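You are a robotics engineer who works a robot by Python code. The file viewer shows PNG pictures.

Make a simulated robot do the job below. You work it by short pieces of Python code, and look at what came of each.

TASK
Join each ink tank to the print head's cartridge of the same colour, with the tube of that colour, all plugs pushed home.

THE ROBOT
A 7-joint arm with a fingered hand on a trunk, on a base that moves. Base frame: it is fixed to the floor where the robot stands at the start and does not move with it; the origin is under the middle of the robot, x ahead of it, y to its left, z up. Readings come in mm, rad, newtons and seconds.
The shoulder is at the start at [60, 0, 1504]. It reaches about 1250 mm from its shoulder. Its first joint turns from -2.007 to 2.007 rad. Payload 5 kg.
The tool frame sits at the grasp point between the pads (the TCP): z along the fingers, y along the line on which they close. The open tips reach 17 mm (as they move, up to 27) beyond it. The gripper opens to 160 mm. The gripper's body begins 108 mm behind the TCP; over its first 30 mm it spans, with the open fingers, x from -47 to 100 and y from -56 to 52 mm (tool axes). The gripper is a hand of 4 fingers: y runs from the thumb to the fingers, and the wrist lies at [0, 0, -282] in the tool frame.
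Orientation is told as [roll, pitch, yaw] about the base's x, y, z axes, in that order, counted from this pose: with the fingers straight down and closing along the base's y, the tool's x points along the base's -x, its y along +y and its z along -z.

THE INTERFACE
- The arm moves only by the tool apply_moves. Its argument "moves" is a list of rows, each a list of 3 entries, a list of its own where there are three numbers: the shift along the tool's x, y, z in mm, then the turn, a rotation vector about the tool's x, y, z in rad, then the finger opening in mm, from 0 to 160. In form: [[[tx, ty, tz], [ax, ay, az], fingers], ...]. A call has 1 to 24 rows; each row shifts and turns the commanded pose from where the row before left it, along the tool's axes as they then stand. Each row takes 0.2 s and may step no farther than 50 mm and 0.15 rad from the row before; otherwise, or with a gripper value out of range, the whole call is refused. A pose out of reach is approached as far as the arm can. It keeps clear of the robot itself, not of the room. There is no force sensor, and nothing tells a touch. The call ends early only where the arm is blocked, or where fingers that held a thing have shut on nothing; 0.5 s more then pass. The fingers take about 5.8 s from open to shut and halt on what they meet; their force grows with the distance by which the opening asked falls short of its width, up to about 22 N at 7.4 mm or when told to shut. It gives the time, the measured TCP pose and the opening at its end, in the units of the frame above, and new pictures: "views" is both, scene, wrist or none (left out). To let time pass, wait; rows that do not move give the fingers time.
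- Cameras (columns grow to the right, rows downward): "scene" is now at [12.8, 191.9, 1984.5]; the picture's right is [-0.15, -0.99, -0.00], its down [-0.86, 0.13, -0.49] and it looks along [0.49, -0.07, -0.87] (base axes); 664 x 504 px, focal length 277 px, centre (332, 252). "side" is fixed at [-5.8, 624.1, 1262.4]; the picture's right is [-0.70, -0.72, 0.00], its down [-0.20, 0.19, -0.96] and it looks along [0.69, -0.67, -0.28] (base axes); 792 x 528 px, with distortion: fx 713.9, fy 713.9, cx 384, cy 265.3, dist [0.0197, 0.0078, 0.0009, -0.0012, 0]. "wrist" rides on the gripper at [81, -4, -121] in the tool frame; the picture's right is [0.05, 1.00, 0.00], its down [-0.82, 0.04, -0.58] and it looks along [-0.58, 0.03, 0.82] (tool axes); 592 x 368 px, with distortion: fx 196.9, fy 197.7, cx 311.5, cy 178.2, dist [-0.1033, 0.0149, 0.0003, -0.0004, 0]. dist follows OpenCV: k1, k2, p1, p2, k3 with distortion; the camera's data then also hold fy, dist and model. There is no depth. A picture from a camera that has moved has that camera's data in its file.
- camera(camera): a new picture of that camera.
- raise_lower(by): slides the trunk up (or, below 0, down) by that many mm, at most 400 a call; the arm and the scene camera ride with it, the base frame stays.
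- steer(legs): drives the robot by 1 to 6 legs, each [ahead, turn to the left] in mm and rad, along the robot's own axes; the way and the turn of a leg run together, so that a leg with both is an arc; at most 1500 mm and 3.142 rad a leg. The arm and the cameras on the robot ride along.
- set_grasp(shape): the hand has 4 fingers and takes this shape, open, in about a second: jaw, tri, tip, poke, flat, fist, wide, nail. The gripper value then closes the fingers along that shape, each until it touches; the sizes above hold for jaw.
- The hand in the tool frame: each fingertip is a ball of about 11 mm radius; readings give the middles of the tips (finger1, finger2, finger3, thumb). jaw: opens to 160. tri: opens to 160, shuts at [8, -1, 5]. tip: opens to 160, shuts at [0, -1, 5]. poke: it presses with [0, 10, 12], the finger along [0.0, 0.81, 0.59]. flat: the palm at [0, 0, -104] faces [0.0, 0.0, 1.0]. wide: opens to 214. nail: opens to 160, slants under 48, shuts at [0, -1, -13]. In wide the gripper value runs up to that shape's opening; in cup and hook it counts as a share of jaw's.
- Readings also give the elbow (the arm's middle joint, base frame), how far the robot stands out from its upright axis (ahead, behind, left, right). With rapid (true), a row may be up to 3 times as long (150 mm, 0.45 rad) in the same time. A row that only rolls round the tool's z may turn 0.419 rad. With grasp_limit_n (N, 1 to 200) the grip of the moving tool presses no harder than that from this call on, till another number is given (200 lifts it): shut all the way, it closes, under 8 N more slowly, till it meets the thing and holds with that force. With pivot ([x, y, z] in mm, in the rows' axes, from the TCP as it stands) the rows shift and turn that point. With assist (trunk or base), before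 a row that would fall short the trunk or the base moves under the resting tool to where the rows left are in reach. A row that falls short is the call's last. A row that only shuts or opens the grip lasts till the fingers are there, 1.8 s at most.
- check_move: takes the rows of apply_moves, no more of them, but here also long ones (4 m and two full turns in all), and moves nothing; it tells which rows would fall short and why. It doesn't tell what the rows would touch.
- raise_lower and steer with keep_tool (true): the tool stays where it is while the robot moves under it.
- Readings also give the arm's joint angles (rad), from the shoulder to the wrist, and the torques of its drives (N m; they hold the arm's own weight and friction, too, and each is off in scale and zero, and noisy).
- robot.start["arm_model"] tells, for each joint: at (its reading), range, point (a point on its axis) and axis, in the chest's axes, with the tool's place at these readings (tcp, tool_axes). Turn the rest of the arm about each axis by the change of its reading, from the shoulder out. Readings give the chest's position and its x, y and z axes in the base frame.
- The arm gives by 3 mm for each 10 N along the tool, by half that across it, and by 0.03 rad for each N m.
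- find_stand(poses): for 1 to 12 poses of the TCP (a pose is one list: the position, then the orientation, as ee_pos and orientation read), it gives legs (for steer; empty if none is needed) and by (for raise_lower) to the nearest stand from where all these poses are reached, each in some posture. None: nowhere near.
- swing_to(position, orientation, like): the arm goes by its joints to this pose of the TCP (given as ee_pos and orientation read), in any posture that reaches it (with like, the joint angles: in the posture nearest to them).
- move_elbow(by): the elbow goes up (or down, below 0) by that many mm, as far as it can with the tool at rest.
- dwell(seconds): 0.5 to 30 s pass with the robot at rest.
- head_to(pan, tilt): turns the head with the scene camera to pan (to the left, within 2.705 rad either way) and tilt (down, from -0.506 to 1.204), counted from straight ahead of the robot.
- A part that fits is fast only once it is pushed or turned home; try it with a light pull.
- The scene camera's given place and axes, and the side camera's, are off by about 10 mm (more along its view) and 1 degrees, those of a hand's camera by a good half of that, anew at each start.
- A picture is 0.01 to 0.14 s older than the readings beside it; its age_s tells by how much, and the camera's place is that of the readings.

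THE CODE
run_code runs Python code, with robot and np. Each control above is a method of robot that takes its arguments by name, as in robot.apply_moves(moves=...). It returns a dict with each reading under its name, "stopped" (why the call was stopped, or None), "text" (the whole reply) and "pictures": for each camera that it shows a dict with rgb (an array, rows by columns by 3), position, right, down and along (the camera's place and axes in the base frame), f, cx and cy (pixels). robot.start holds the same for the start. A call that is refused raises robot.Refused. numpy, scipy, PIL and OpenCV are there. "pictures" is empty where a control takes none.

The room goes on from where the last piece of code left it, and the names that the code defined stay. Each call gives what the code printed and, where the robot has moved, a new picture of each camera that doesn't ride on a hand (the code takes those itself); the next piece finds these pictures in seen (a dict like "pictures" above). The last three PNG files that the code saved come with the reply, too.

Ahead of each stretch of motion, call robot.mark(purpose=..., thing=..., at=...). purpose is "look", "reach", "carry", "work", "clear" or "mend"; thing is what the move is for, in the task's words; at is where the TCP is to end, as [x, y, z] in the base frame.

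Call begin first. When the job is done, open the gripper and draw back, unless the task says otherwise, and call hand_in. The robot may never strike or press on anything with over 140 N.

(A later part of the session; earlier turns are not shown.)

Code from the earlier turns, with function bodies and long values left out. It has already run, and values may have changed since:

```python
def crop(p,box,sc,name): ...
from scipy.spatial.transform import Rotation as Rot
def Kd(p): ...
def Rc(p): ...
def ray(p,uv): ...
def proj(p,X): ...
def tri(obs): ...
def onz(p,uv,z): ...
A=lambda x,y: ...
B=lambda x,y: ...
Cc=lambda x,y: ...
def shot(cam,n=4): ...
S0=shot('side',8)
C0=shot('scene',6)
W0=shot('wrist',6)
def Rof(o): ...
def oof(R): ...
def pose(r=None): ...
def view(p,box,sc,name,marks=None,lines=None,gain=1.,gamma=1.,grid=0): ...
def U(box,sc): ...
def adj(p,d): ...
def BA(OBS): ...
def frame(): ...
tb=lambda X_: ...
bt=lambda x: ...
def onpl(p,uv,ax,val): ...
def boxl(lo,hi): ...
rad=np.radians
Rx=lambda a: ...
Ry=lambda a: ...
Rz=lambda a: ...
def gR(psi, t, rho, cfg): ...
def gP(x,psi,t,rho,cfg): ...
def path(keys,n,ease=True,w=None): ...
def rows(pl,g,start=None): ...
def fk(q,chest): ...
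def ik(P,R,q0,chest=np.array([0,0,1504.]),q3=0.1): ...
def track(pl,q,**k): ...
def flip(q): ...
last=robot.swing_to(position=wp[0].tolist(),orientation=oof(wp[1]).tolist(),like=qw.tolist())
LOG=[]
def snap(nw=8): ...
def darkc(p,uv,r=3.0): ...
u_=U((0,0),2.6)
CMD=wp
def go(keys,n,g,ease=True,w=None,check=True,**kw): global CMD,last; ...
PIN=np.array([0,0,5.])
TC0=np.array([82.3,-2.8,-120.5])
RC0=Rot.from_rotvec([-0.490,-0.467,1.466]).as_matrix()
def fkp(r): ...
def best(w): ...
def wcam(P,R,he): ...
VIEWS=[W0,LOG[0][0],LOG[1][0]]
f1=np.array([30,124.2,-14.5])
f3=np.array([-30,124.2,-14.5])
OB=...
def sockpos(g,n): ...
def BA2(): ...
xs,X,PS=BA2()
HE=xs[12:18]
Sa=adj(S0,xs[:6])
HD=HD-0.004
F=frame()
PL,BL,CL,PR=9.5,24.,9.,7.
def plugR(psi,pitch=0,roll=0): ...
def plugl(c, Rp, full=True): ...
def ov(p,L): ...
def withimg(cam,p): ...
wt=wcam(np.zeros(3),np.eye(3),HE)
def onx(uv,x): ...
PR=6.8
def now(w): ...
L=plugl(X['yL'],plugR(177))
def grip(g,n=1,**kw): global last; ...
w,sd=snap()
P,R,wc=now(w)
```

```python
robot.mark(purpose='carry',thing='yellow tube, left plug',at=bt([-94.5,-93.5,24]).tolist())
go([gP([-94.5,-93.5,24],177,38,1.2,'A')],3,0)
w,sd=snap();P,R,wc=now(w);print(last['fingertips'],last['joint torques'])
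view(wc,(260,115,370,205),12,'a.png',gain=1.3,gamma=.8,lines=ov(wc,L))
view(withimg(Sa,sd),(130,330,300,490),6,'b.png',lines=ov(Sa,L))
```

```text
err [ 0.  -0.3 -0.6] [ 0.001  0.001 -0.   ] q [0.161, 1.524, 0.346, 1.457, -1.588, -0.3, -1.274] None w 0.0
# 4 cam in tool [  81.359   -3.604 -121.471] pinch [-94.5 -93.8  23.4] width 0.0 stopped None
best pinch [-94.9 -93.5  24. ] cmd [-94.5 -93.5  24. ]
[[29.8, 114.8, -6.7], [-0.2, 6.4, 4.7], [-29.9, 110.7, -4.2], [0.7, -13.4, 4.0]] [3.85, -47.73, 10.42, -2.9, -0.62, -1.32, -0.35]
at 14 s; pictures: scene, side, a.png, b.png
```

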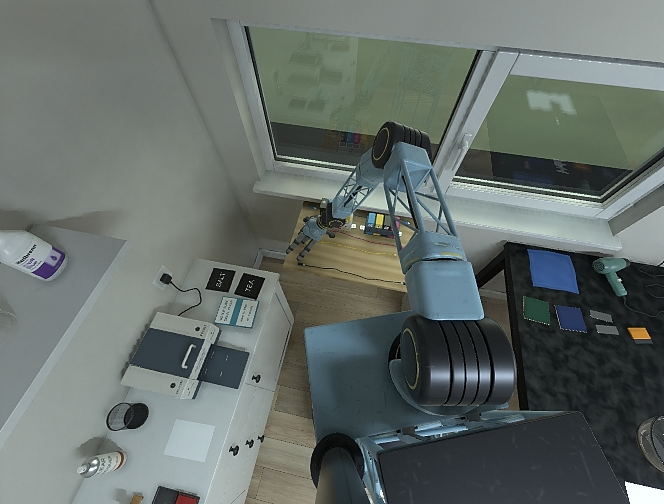

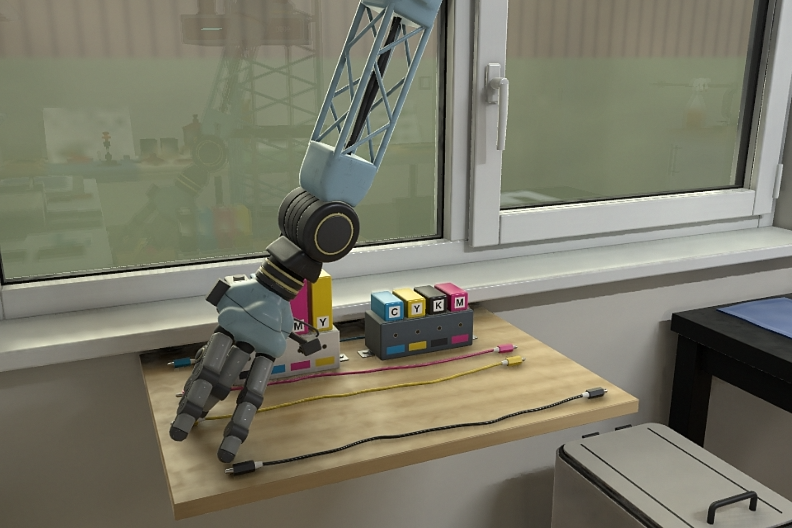

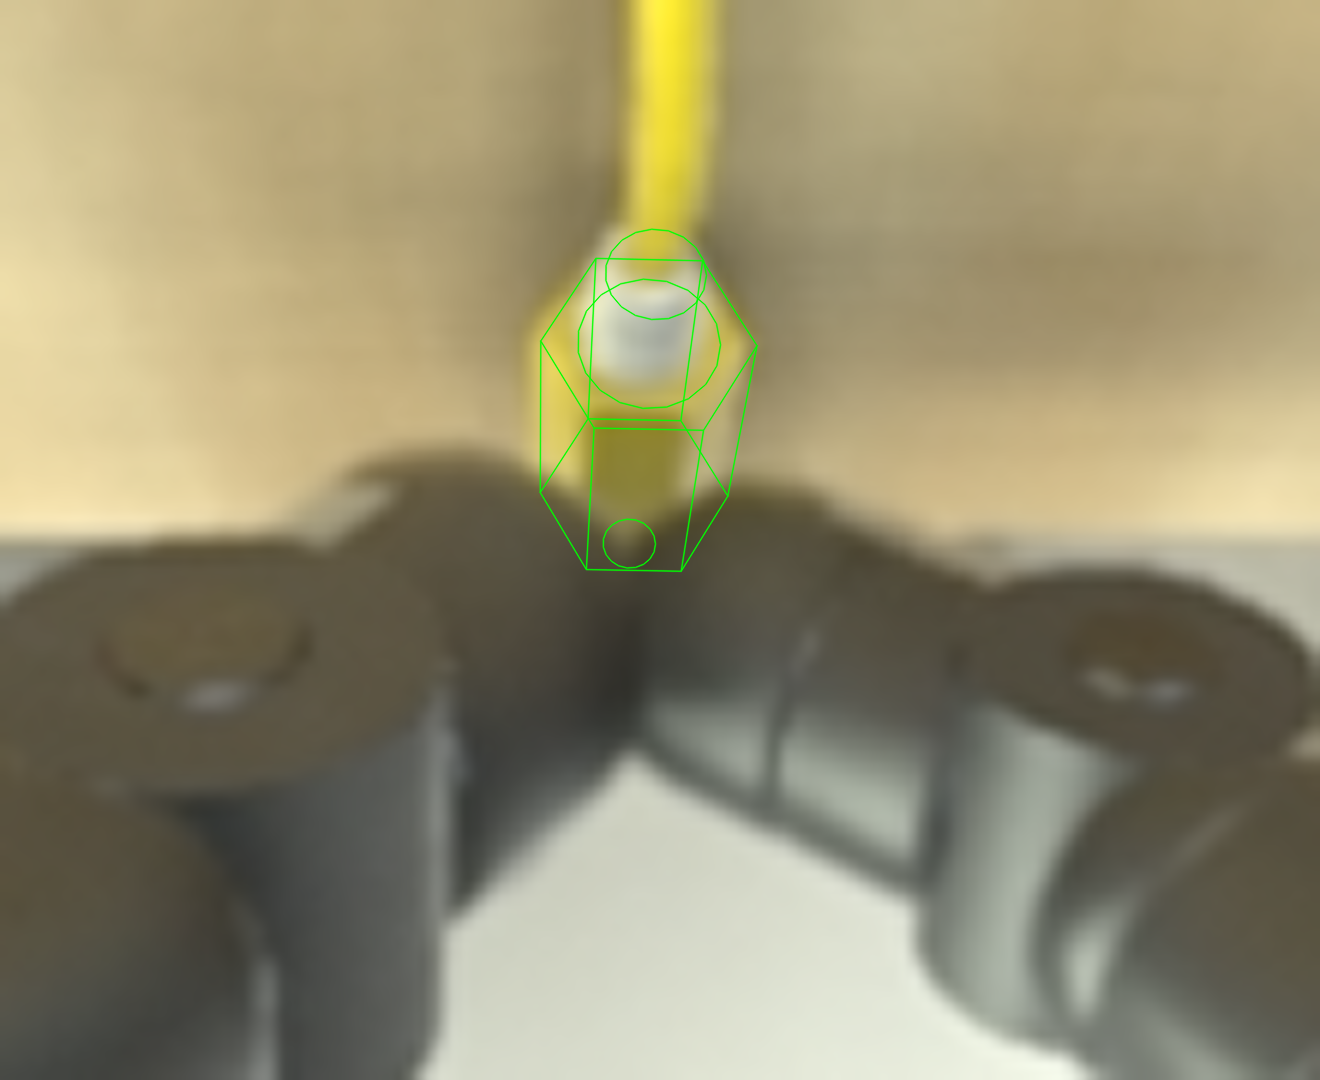

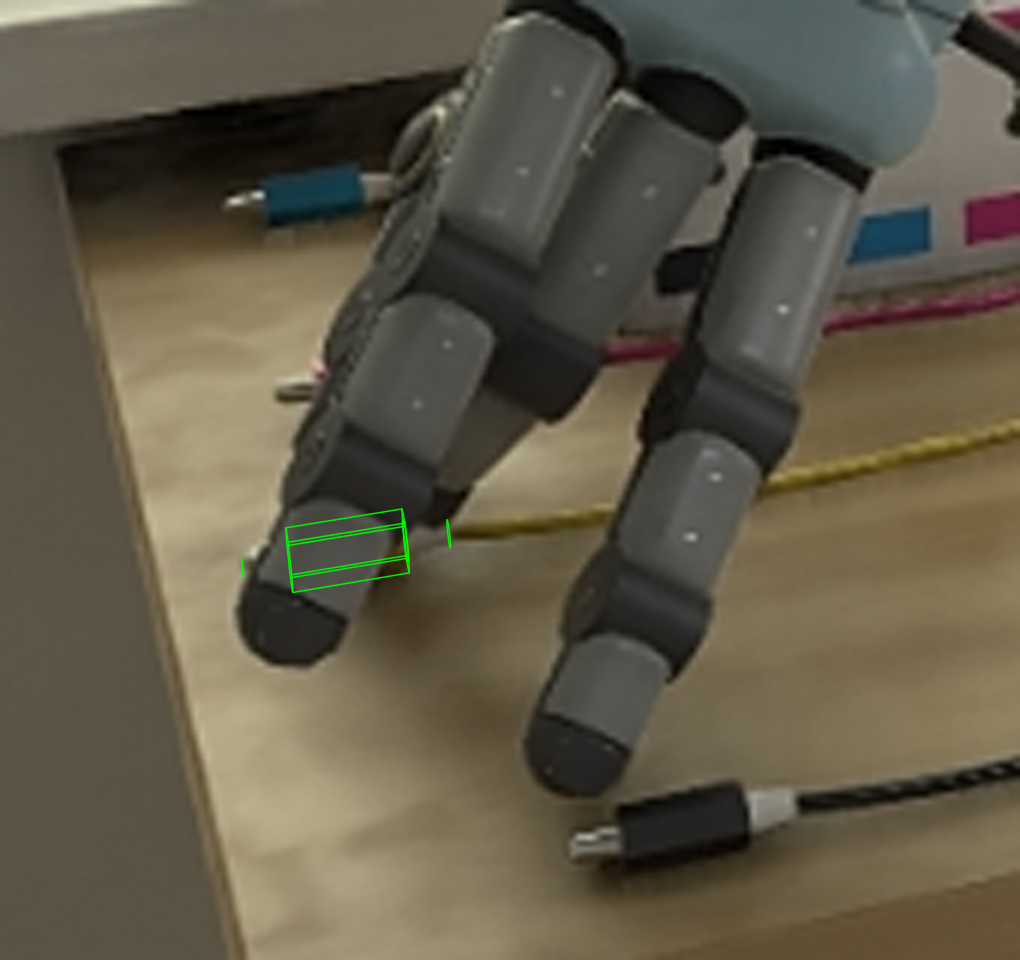

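```python
robot.mark(purpose='mend',thing='yellow tube, left plug',at=bt([-94.5,-93,40]).tolist())
go([gP([-100,-93,40],177,28,2,'A')],4,20,grasp_limit_n=200)
last=robot.set_grasp(shape='nail');print(last['fingertips'])
grip(24,3)
w,sd=snap();P,R,wc=now(w)
view(wc,(160,110,460,290),5,'a.png',gain=1.2,gamma=.8,marks=proj(wt,last['fingertips']))
view(withimg(Sa,sd),(130,290,300,470),6,'b.png',gamma=.8)
```

```text
err [-0.2  0.2  0.7] [0.    0.    0.003] q [-0.049, 1.422, 0.157, 1.452, -1.78, -0.3, -0.836] None w 21.4
[[29.8, 123.9, -14.6], [-0.8, 89.1, 6.7], [-29.8, 123.6, -14.2], [0.2, -87.3, 6.6]]
w 24.4 None [[29.7, 123.4, -13.6], [-0.8, 21.7, -11.2], [-29.8, 123.6, -14.2], [-0.1, -25.5, -14.1]] [3.2, -50.37, 8.17, -5.66, -0.27, -0.99, -0.48]
# 5 cam in tool [  81.577   -2.985 -119.267] pinch [-100.   -92.9   40.6] width 24.4 stopped None
best pinch [-101.1  -92.3   40.2] cmd [-100.  -93.   40.]
at 20 s; pictures: scene, side, a.png, b.png
```

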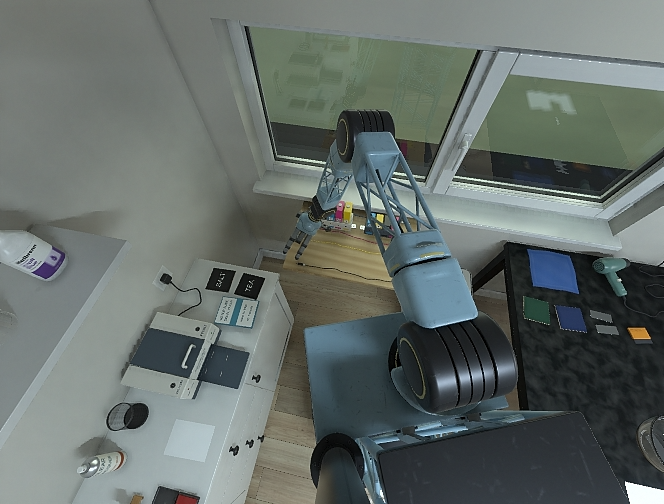

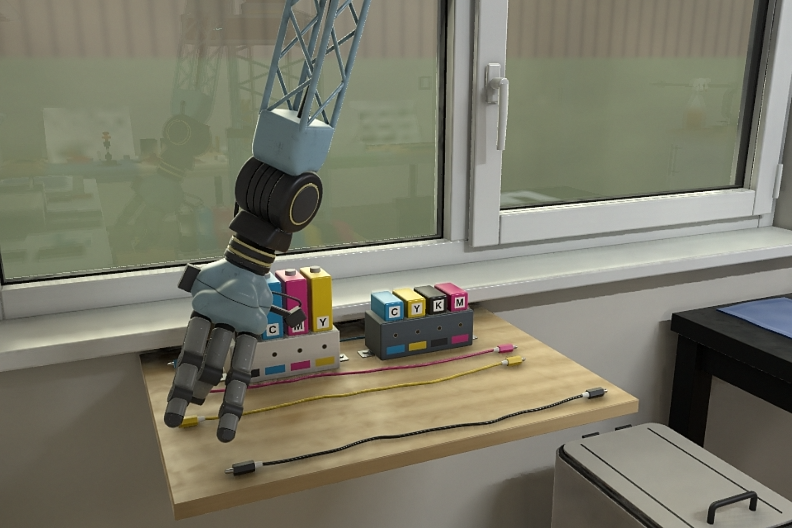

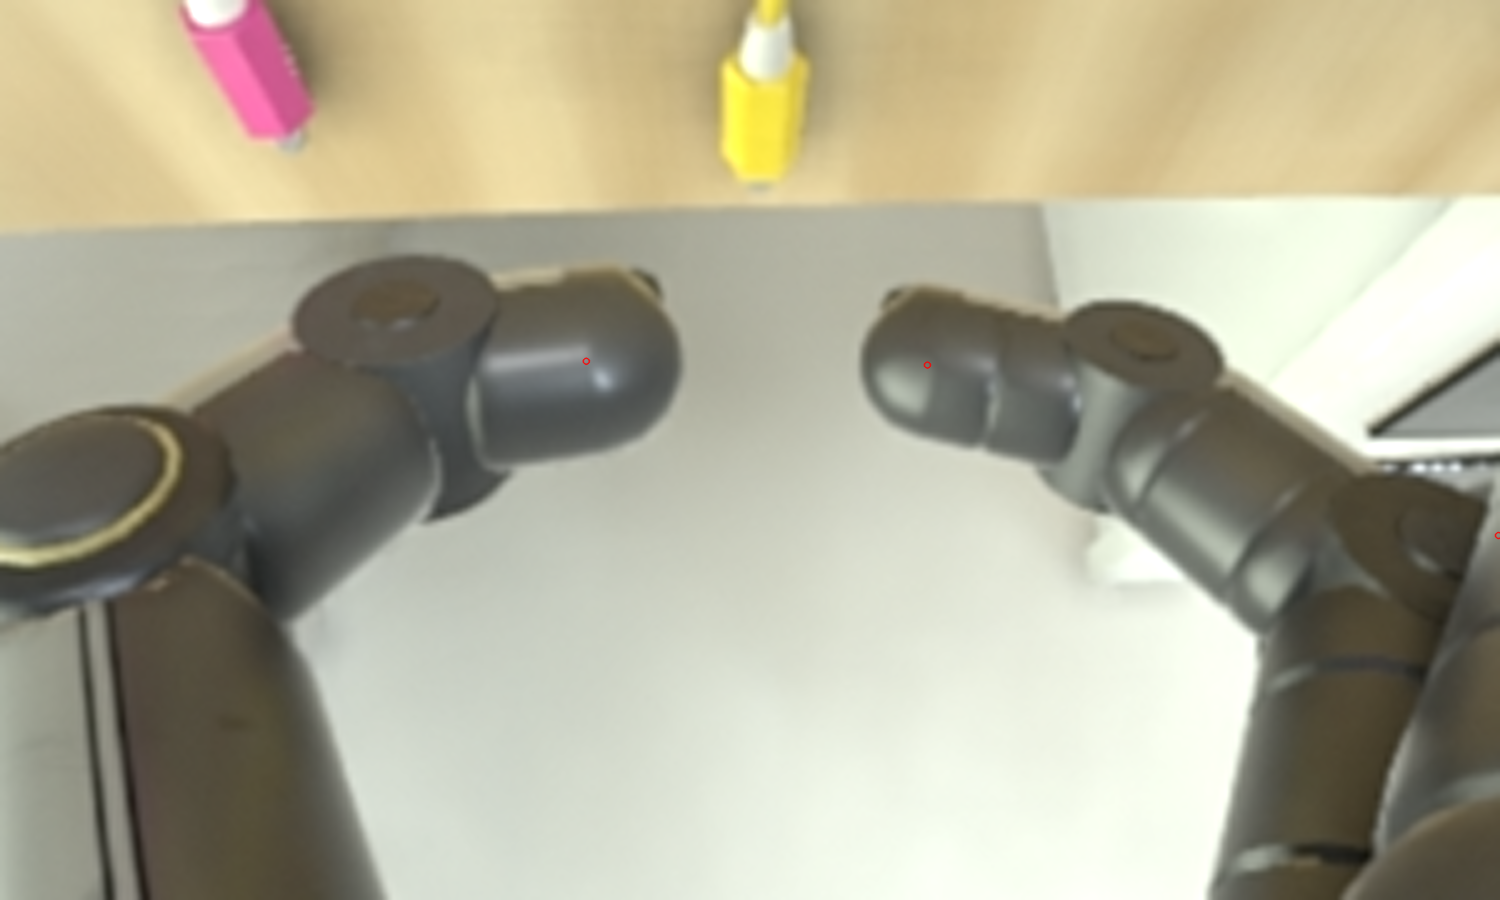

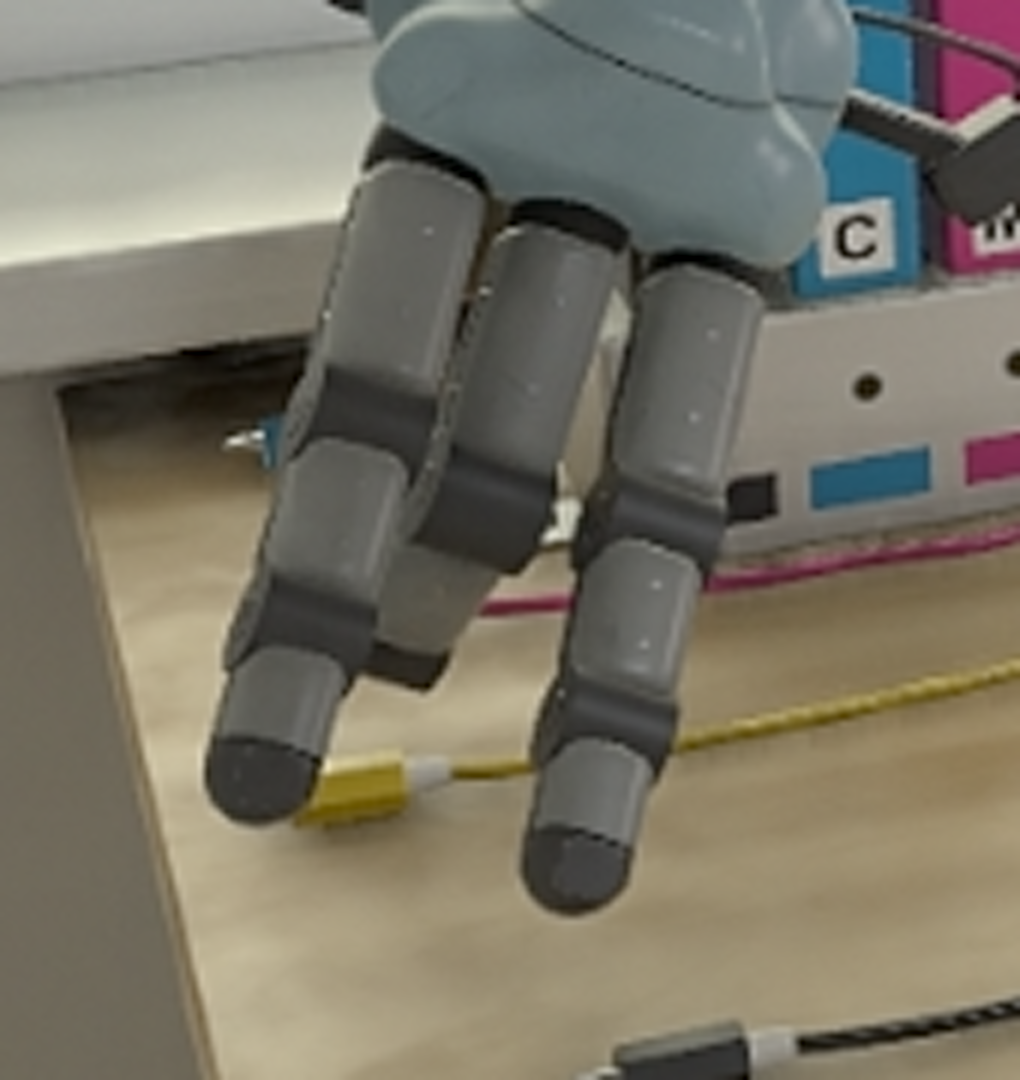

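```python
w2=shot('wrist',30)
view(w2,(265,150,365,210),15,'a.png',gain=1.2,gamma=.7)
f=U((160,110),5)
print('thumb',onx(f(395,310),15),onx(f(80,500),17),'finger',onx(f(1145,345),12),onx(f(1440,545),13))
for z in(-8,-6,-4,-2,0):
    print(z,[((proj(wt,[x,-16,z])[0]-[265,150]+.5)*15).round() for x in(-6,0,6)],[((proj(wt,[x,13.5,z])[0]-[265,150]+.5)*15).round() for x in(-5,0,5)])
```

```text
thumb [ 15.    -45.778 -25.608] [ 17.    -64.337 -60.793] finger [ 12.     45.923 -22.798] [ 13.     65.783 -57.328]
-8 [array([406., 514.]), array([404., 412.]), array([402., 305.])] [array([1018.,  519.]), array([1029.,  435.]), array([1041.,  347.])]
-6 [array([409., 490.]), array([408., 388.]), array([406., 281.])] [array([1014.,  495.]), array([1025.,  411.]), array([1037.,  323.])]
-4 [array([413., 465.]), array([411., 364.]), array([409., 258.])] [array([1011.,  470.]), array([1022.,  387.]), array([1033.,  300.])]
-2 [array([416., 442.]), array([414., 341.]), array([413., 236.])] [array([1007.,  447.]), array([1018.,  363.]), array([1029.,  277.])]
0 [array([419., 418.]), array([418., 318.]), array([416., 214.])] [array([1004.,  423.]), array([1014.,  341.]), array([1025.,  255.])]
at 20 s; pictures: a.png
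```

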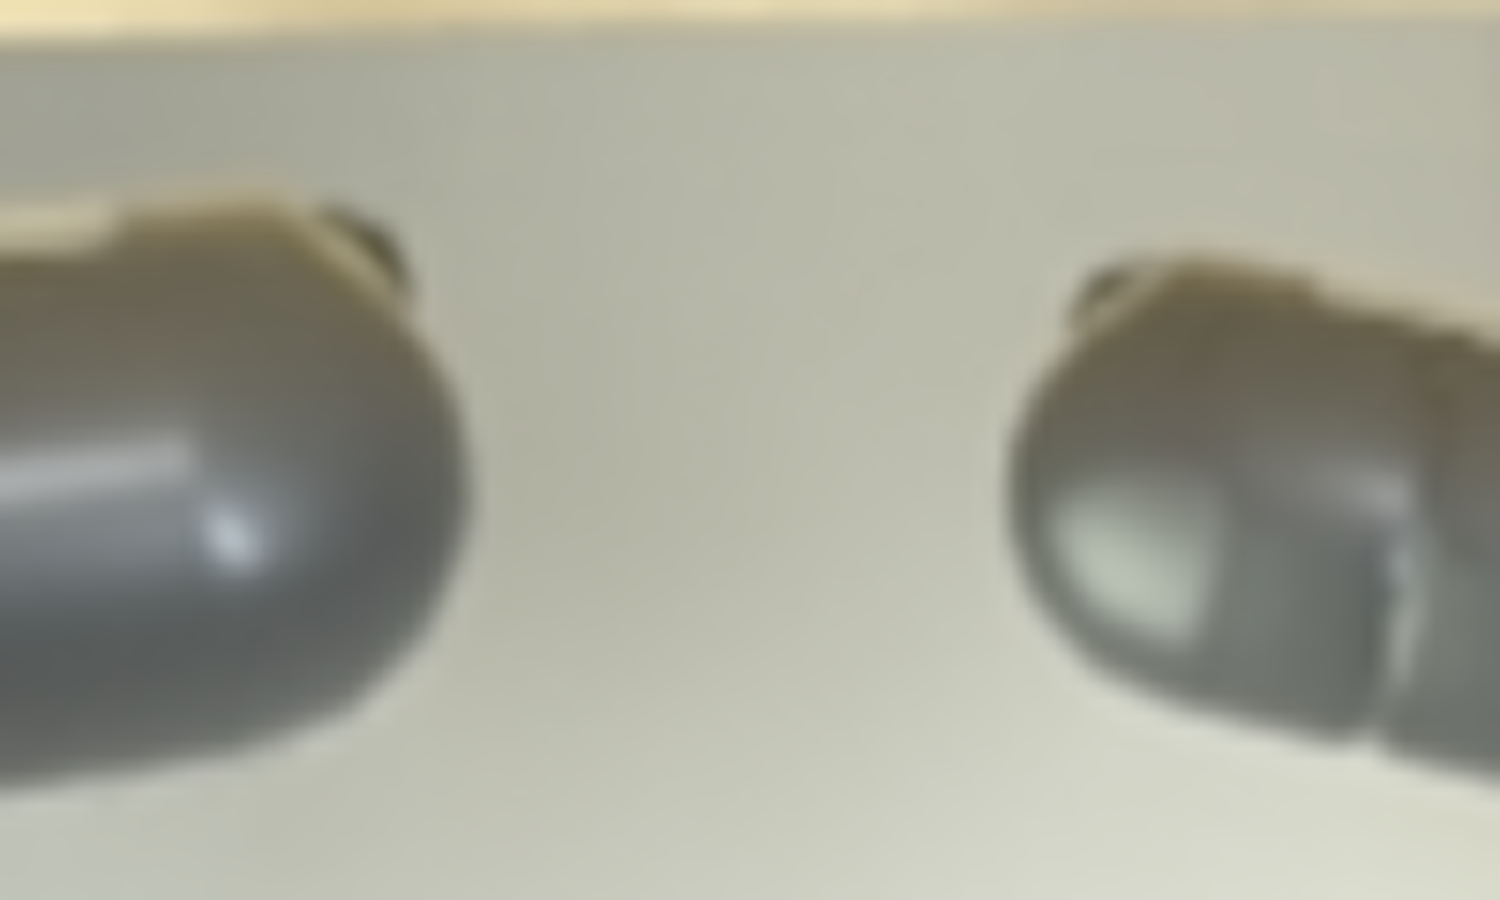

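```python
f=U((360,140),6)
def ony(uv,y,PR_):
    o,v=ray(Sa,uv);o=PR_[1].T@(o-PR_[0]);v=PR_[1].T@v;return (o+v*(y-o[1])/v[1]).round(0)
print('cam',[ony(f(*q),9,PS[1]) for q in[(950,572),(1060,522),(1083,585),(975,628)]])
print('box',[ony(f(*q),8,PS[1]) for q in[(365,238),(447,125),(510,157),(425,280)]])
print('spare joints',[ony(f(*q),y,PS[1]) for q,y in[((700,590),45),((578,805),82),((492,975),112)]])
PIN=np.array([0,-.5,-3.])   # the plug's axis in the nail pinch
def hand(g,sp=(124,-14)):
    S=[]
    def chain(nm,ps):
        for a,b in zip(ps[:-1],ps[1:]):
            for t in np.linspace(0,1,9): S.append((nm,np.array(a,float)*(1-t)+np.array(b,float)*t))
    chain('f2',[(0,g/2+10.5,-11.5,11),(0,g/2+33.5,-23,12),(0,58+g/3,-57,13),(0,35,-110,14)])
    chain('th',[(0,-g/2-13.3,-13.8,13),(0,-g/2-33.6,-25.6,14.5),(0,-56-g/3,-61,16.5),(0,-35,-110,18)])
    for nm,x in(('f1',30),('f3',-30)): chain(nm,[(x,35,-110,14),(x,(35+sp[0])/2,(sp[1]-110)/2,13),(x,sp[0],sp[1],11)])
    for x in(-32,32):
        for y in(-25,0,35): chain('body',[(x,y,-122,16),(x,y*.7,-150,16)])
    for y in(-14,8): chain('cam',[(78,y,-124,5),(86,y,-118,5),(97,y,-135,5),(88,y,-141,5)])
    for y in(-10,10): chain('box',[(-60,y,-138,4),(-60,y,-162,4)])
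    chain('wrist',[(0,0,-160,35),(0,0,-282,45)])
    return [a for a,b in S],np.array([b for a,b in S])
BOX={'tankbase':((-24,0,0),(138,68,62)),'tanks':((-16,4,62),(130,66,150)),'caps':((-7,28,150),(121,42,156)),'headbase':((206,0,0),(369,68,63)),'carts':((214,4,62),(361,63,94)),
 'table':((-138,-258,-20),(488,180,0.7)),'sill':((-350,133,22),(1500,260,54)),'window':((-350,225,50),(1500,300,1200)),'tab1':((-50,21,0),(-24,45,6)),'tab4':((369,21,0),(395,45,6))}
def clear(PR_,g=6,sp=(124,-14),extra={},lim=12,pr=True):
    nm,S=hand(g,sp);x=tb(PR_[0]+S[:,:3]@PR_[1].T);out={}
    for b,(lo,hi) in {**BOX,**extra}.items():
        q=np.maximum(np.array(lo)-x,x-np.array(hi));d=np.linalg.norm(np.maximum(q,0),axis=1)+np.minimum(q.max(1),0)-S[:,3]
        for n_,dd in zip(nm,d):
            if dd<lim: out[n_+'-'+b]=round(float(min(dd,out.get(n_+'-'+b,99))),1)
    if pr: print(out)
    return out
for t in(20,25,30):
    print('t',t);clear(gP([-97,-93,5],179,t,2,'B'),22)
    for rho in(20,25,30):
        print(' rho',rho,end=' ');clear(gP([114.3,-15,40],90,t,rho,'B'))
```

```text
cam [array([  76.,    9., -136.]), array([  89.,    9., -157.]), array([ 101.,    9., -149.]), array([  88.,    9., -129.])]
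box [array([ -65.,    8., -127.]), array([ -64.,    8., -155.]), array([ -49.,    8., -157.]), array([ -50.,    8., -126.])]
spare joints [array([  29.,   45., -110.]), array([ 28.,  82., -68.]), array([ 29., 112., -37.])]
t 20
{'f2-table': 2.1, 'th-table': 0.6, 'f3-table': -2.3, 'f3-tab1': 2.3}
 rho 20 {'f2-tankbase': 6.9, 'th-tankbase': 5.7, 'f1-tanks': 7.4, 'cam-tanks': 9.6, 'cam-caps': 3.7, 'f1-carts': -3.1}
 rho 25 {'f2-tankbase': 6.9, 'th-tankbase': 5.7, 'f2-tanks': 12.0, 'f1-tanks': 5.1, 'cam-tanks': 3.9, 'cam-caps': -1.7, 'f1-carts': 6.3}
 rho 30 {'f2-tankbase': 6.9, 'th-tankbase': 5.7, 'f2-tanks': 11.8, 'f1-tanks': 2.8, 'cam-tanks': -2.7, 'cam-caps': -4.3}
t 25
{'f3-tankbase': 11.2, 'f2-table': 1.8, 'th-table': 0.3, 'f3-table': -5.1, 'f3-tab1': 0.8}
 rho 20 {'f2-tankbase': 7.6, 'th-tankbase': 6.6, 'f1-carts': -1.1}
 rho 25 {'f2-tankbase': 7.6, 'th-tankbase': 6.6, 'f1-tanks': 11.9, 'cam-tanks': 6.7, 'cam-caps': 9.8, 'f1-carts': 8.1}
 rho 30 {'f2-tankbase': 7.6, 'th-tankbase': 6.6, 'f1-tanks': 9.2, 'cam-tanks': -0.0, 'cam-caps': 8.4}
t 30
{'f3-tankbase': 8.5, 'f2-table': 1.4, 'th-table': -0.2, 'f3-table': -7.8, 'f3-tab1': -0.5}
 rho 20 {'f2-tankbase': 8.2, 'th-tankbase': 7.4, 'f1-carts': 0.6}
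 rho 25 {'f2-tankbase': 8.2, 'th-tankbase': 7.4, 'cam-tanks': 8.7, 'f1-carts': 9.8}
 rho 30 {'f2-tankbase': 8.3, 'th-tankbase': 7.4, 'cam-tanks': 2.0}
at 20 s; pictures: none, as the robot has not moved
```

```python
_h=hand
def hand(g,sp=(124,-14)):
    nm,S=_h(g,sp);S=S.copy()
    for i,n_ in enumerate(nm):
        if n_=='cam': S[i,2]-=13
        if n_=='box': S[i,2]+=8
    return nm,S
Rn=CMD[1]@Rz(180)
for a in(45,90,135,180): clear((CMD[0],CMD[1]@Rz(a)),24,lim=20)
robot.mark(purpose='reach',thing='yellow tube, left plug',at=bt([-98,-93,5]).tolist())
go([(CMD[0],CMD[1]@Rz(90)),(CMD[0],Rn)],11,24)
w,sd=snap();P,R,wc=now(w)
L=plugl(X['yL'],plugR(177))+plugl(X['mL'],plugR(171.5))
view(wc,(0,0,592,368),2.6,'a.png',lines=ov(wc,L))
view(withimg(Sa,sd),(130,290,300,470),6,'b.png',gamma=.8,lines=ov(Sa,L))
c=proj(wc,X['yL'])[0]
view(wc,(c[0]-50,c[1]-45,c[0]+50,c[1]+45),12,'c.png',lines=ov(wc,L))
```

```text
{}
{}
{}
{'f3-tankbase': 9.0, 'f3-tanks': 15.2}
err [ 0.2 -0.  -0.2] [-0.002  0.003  0.006] q [-0.18, 1.415, -0.023, 1.454, -1.574, -0.442, 2.248] None w 24.3
# 6 cam in tool [  79.797   -5.897 -120.031] pinch [-96.  -93.5  46.9] width 24.3 stopped None
best pinch [-95.6 -94.9  46.6] cmd [-96.3 -93.4  47.1]
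at 23 s; pictures: scene, side, a.png, b.png, c.png
```

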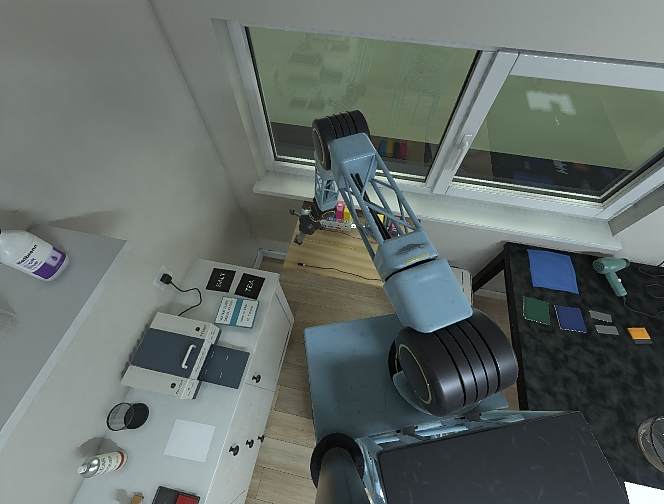

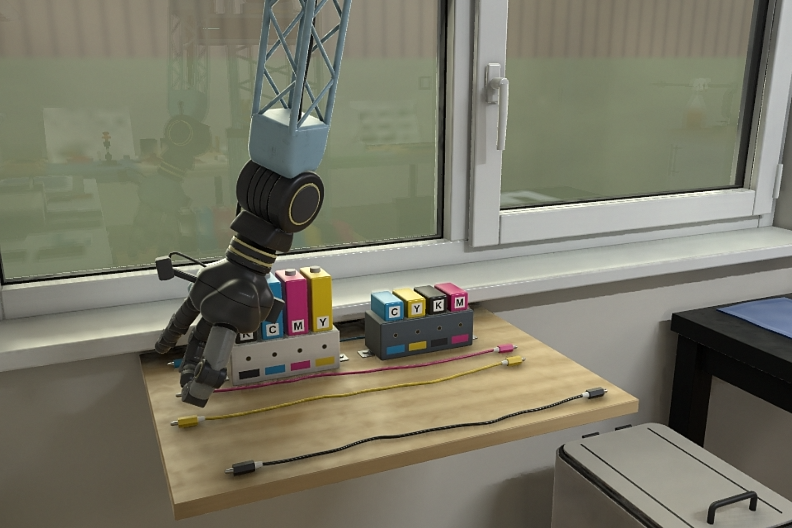

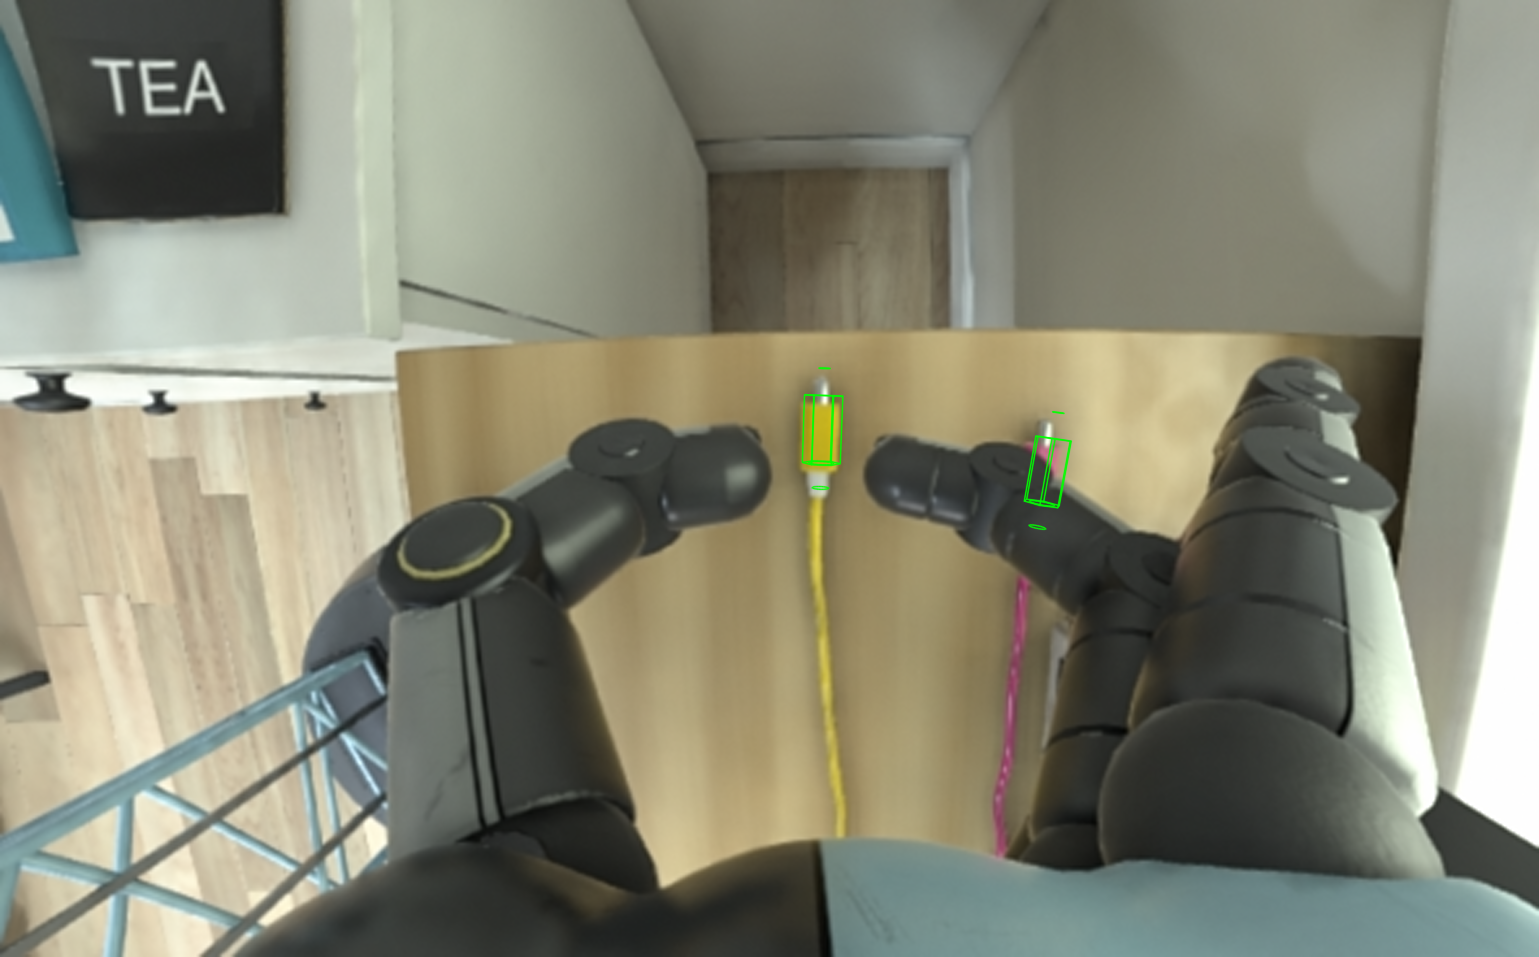

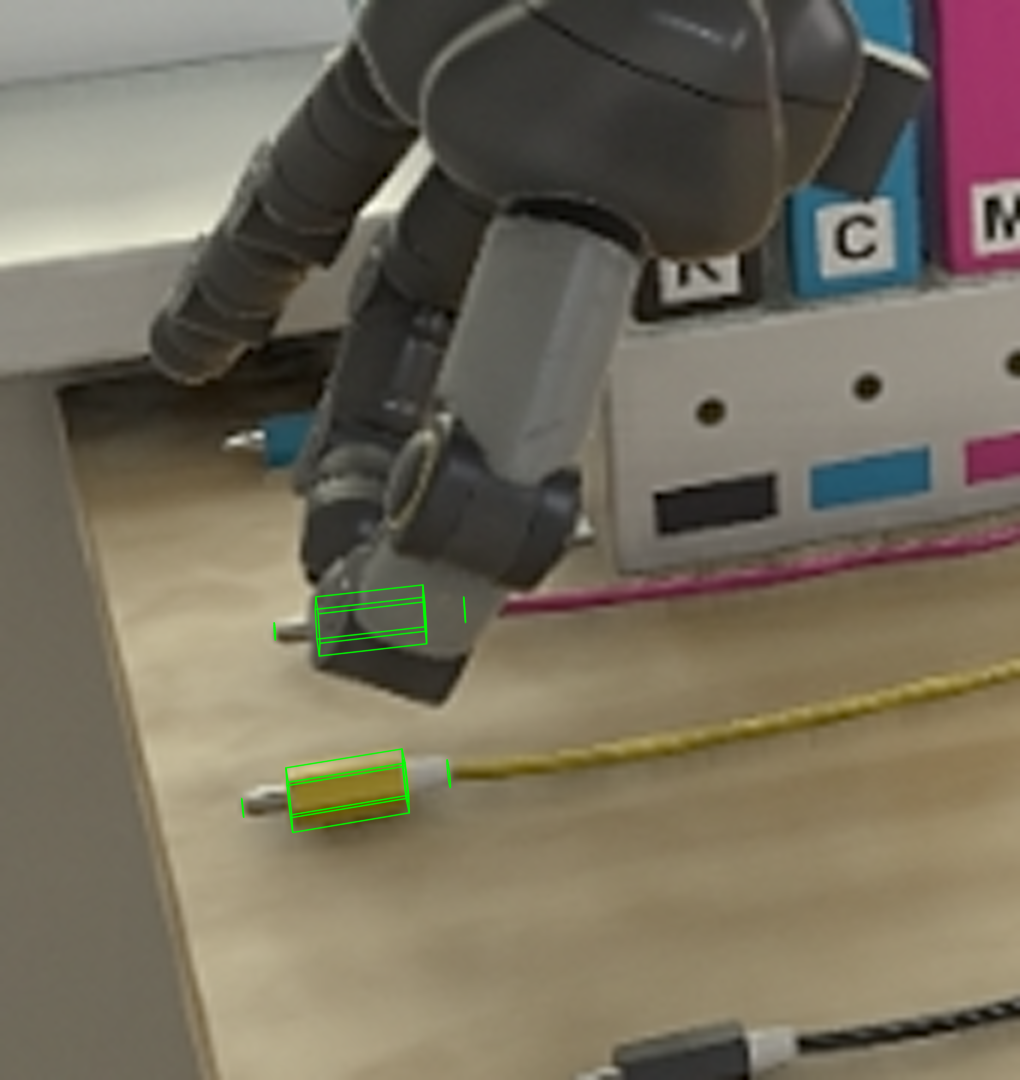

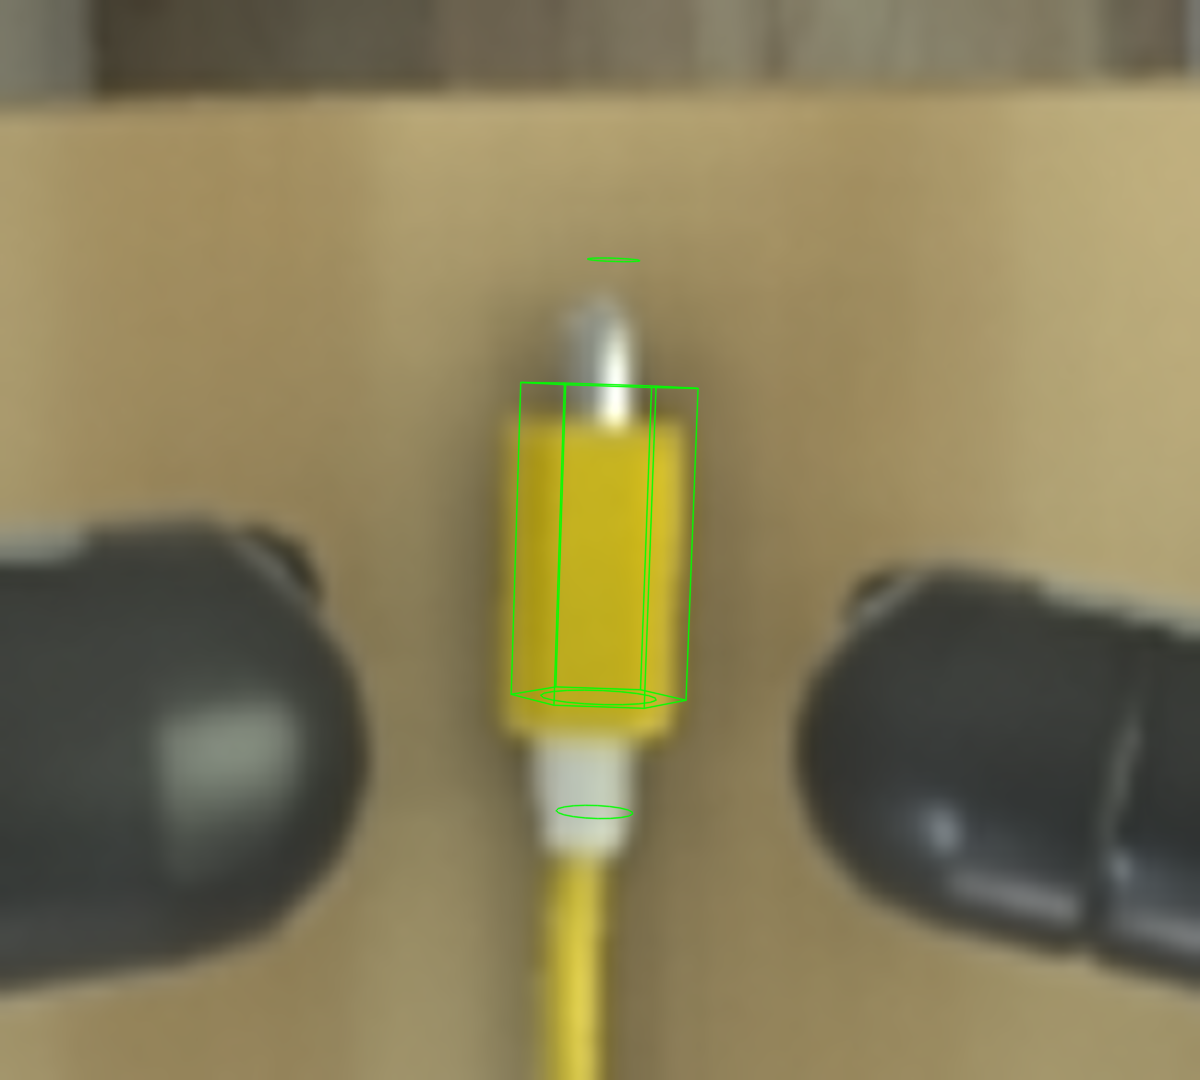

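```python
def srcs():
  for ww in [W0]+[l[0] for l in LOG]:
    r=ww['r'];P,R=fkp(r);R3=Rc(ww)@RC0.T
    for p,Rr in (pose(r),(ww['position']-R3@TC0,R3)): print(((p-P)@F).round(1),((p-P)@R).round(1),Rot.from_matrix(R.T@Rr).as_rotvec(),end=' | ')
    print()
srcs()
box=[int(round(b)) for b in (c[0]-50,c[1]-45)]
VIEWS+=[LOG[5][0],LOG[6][0],LOG[2][0]]
OB+=[('wrist',4,'yL',U(box,12)(592,577),.4),('wrist',4,'cornerL',u_(396,352),1),('side',4,f1,U((130,290),6)(190,345),.6)]
f=U((160,110),5);OB+=[('wrist',3,'yL',f(764,108),.6),('wrist',3,np.array([0,-25.3,-13.9]),f(586,360),.8),('wrist',3,np.array([0,22.6,-11.5]),f(942,364),.8)]
f=U((130,290),6);OB+=[('side',3,f3,f(263,768),.5),('side',3,f1,f(577,858),.5)]
OB+=[('wrist',5,'yL',U((260,115),12)(664,528),.6)]
xs,X,PS=BA2();HE=xs[12:18];Sa=adj(S0,xs[:6]);Ca=adj(C0,xs[6:12])
for k in ('yL','mL','kL','cL','yR','mR','kR','cR','tY','hY'):print(k,tb(X[k]))
print(xs[25:25+36].reshape(-1,6));print(tb(PS[4][0]+PS[4][1]@PIN),tb(CMD[0]+CMD[1]@PIN))
wc=wcam(*PS[4],HE);print('sill',[onpl(wc,u_(1424,335),2,z) for z in(22,26)],[onpl(wc,u_(1490,400),2,z) for z in(50,55)])
```

```text
[-0.9 -1.  -0.5] [0.6 1.2 0.5] [-0.     0.001 -0.001] | [ 0.1 -1.  -1. ] [0.9 0.3 1. ] [-0.001  0.001  0.   ] | 
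[-0.9 -0.7 -0.2] [-0.3  1.1  0.4] [-0.004 -0.001 -0.001] | [-0.1 -2.  -0.3] [ 0.9  1.8 -0.3] [-0.003  0.001 -0.   ] | 
[1.8 0.4 1.3] [ 0.5 -0.4 -2.1] [-0.002  0.001 -0.001] | [1.  0.3 0.9] [ 0.2 -0.3 -1.3] [-0.     0.002  0.   ] | 
[1.6 0.4 0.3] [ 1.  -0.5 -1.2] [-0.002  0.001  0.001] | [-0.2 -0.1  2.6] [-1.7  0.2 -2. ] [-0.002 -0.002  0.003] | 
[ 0.5 -1.4  2. ] [-0.7  1.4 -1.9] [ 0.001 -0.     0.   ] | [ 0.5 -0.7  1.6] [-0.6  0.7 -1.6] [-0.004  0.001  0.001] | 
[ 1.4 -0.5 -0.6] [ 1.5  0.4 -0.4] [ 0.002  0.001 -0.002] | [ 1.3 -0.   0.6] [ 0.6 -0.  -1.3] [-0.001  0.002 -0.001] | 
[ 1.9 -1.6  0.3] [ 1.7  1.5 -1.1] [-0.002  0.001 -0.002] | [ 0.7 -1.4 -0.5] [1.  1.3 0.1] [-0.004  0.002  0.   ] | 
[ 0.2  1.1 -0.7] [-0.4  1.1  0.5] [ 0.001 -0.001  0.001] | [ 1.7 -2.  -2.2] [-2.7 -1.8  1.1] [-0.001  0.001  0.001] | 
  res ('side', 4, array([ 30. , 124.2, -14.5])) [ 1.271 -0.958]
  res ('wrist', 0, 'cornerR') [0.439 1.294]
  res ('wrist', 3, array([  0. ,  22.6, -11.5])) [-1.447 -0.507]
cost 34.110788371006436 153
he [-2.099 -2.659 -1.248 -0.002 -0.003  0.008] [0.424 0.394 0.425 0.002 0.002 0.002] 
geom [  1.501  -1.042  40.689  -0.001  37.979 229.632  -0.205] [0.546 0.753 0.573 0.004 0.137 0.477 0.768] 
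side [ 2.642  3.45   0.305  0.007 -0.011  0.003]
yL [-98.288 -92.744   7.089]
mL [-81.557 -10.891   7.121]
kL [ -56.342 -228.051    7.146]
cL [-78.983 105.116   7.139]
yR [389.21  -92.873   7.139]
mR [404.441 -44.726   7.103]
kR [ 431.408 -231.568    7.047]
cR [407.273 105.839   7.108]
tY [115.438  -1.179  40.689]
hY [269.112  -1.568  40.689]
[[ 0.032 -0.014  0.175  0.    -0.001  0.   ]
 [-0.6    0.499 -1.03   0.001  0.001  0.001]
 [ 0.07  -1.196  0.576 -0.001  0.     0.   ]
 [-0.723 -0.284  0.534 -0.001  0.    -0.   ]
 [ 1.014  0.794 -0.855  0.001 -0.001 -0.001]
 [ 0.215  0.206  0.658  0.    -0.     0.   ]]
[-96.671 -94.201  45.736] [-96.263 -93.449  47.077]
sill [array([-134.074,  129.097,   22.   ]), array([-133.525,  123.75 ,   26.   ])] [array([-110.627,  118.68 ,   50.   ]), array([-110.649,  111.02 ,   55.   ])]
at 23 s; pictures: none, as the robot has not moved
```

```python
wt=wcam(np.zeros(3),np.eye(3),HE)
go([gP([-94.6,-92.5,4.0],178,25,1,'B')],6,24)
w,sd=snap();P,R,wc=now(w);print(last['fingertips'],last['joint torques'])
L=plugl(X['yL'],plugR(177.6))
ZB=(270,140,360,215)
view(wc,ZB,13,'a.png',lines=ov(wc,L))
view(withimg(Sa,sd),(130,330,280,460),7,'b.png',gamma=.8,lines=ov(Sa,L))
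```

```text
err [0.6 2.  1.8] [-0.016 -0.002 -0.004] q [-0.208, 1.484, -0.024, 1.395, -1.511, -0.36, 2.164] None w 24.4
# 7 cam in tool [  79.623   -6.005 -118.477] pinch [-94.  -90.6   5.8] width 24.4 stopped None
best pinch [-93.8 -92.8   4.3] cmd [-94.6 -92.5   4. ]
[[30.2, 122.0, -13.1], [0.6, 22.9, -11.6], [-29.9, 126.4, -16.8], [-0.1, -25.5, -14.1]] [3.8, -48.2, 2.78, -5.59, -0.29, -0.52, -0.54]
at 24 s; pictures: scene, side, a.png, b.png
```

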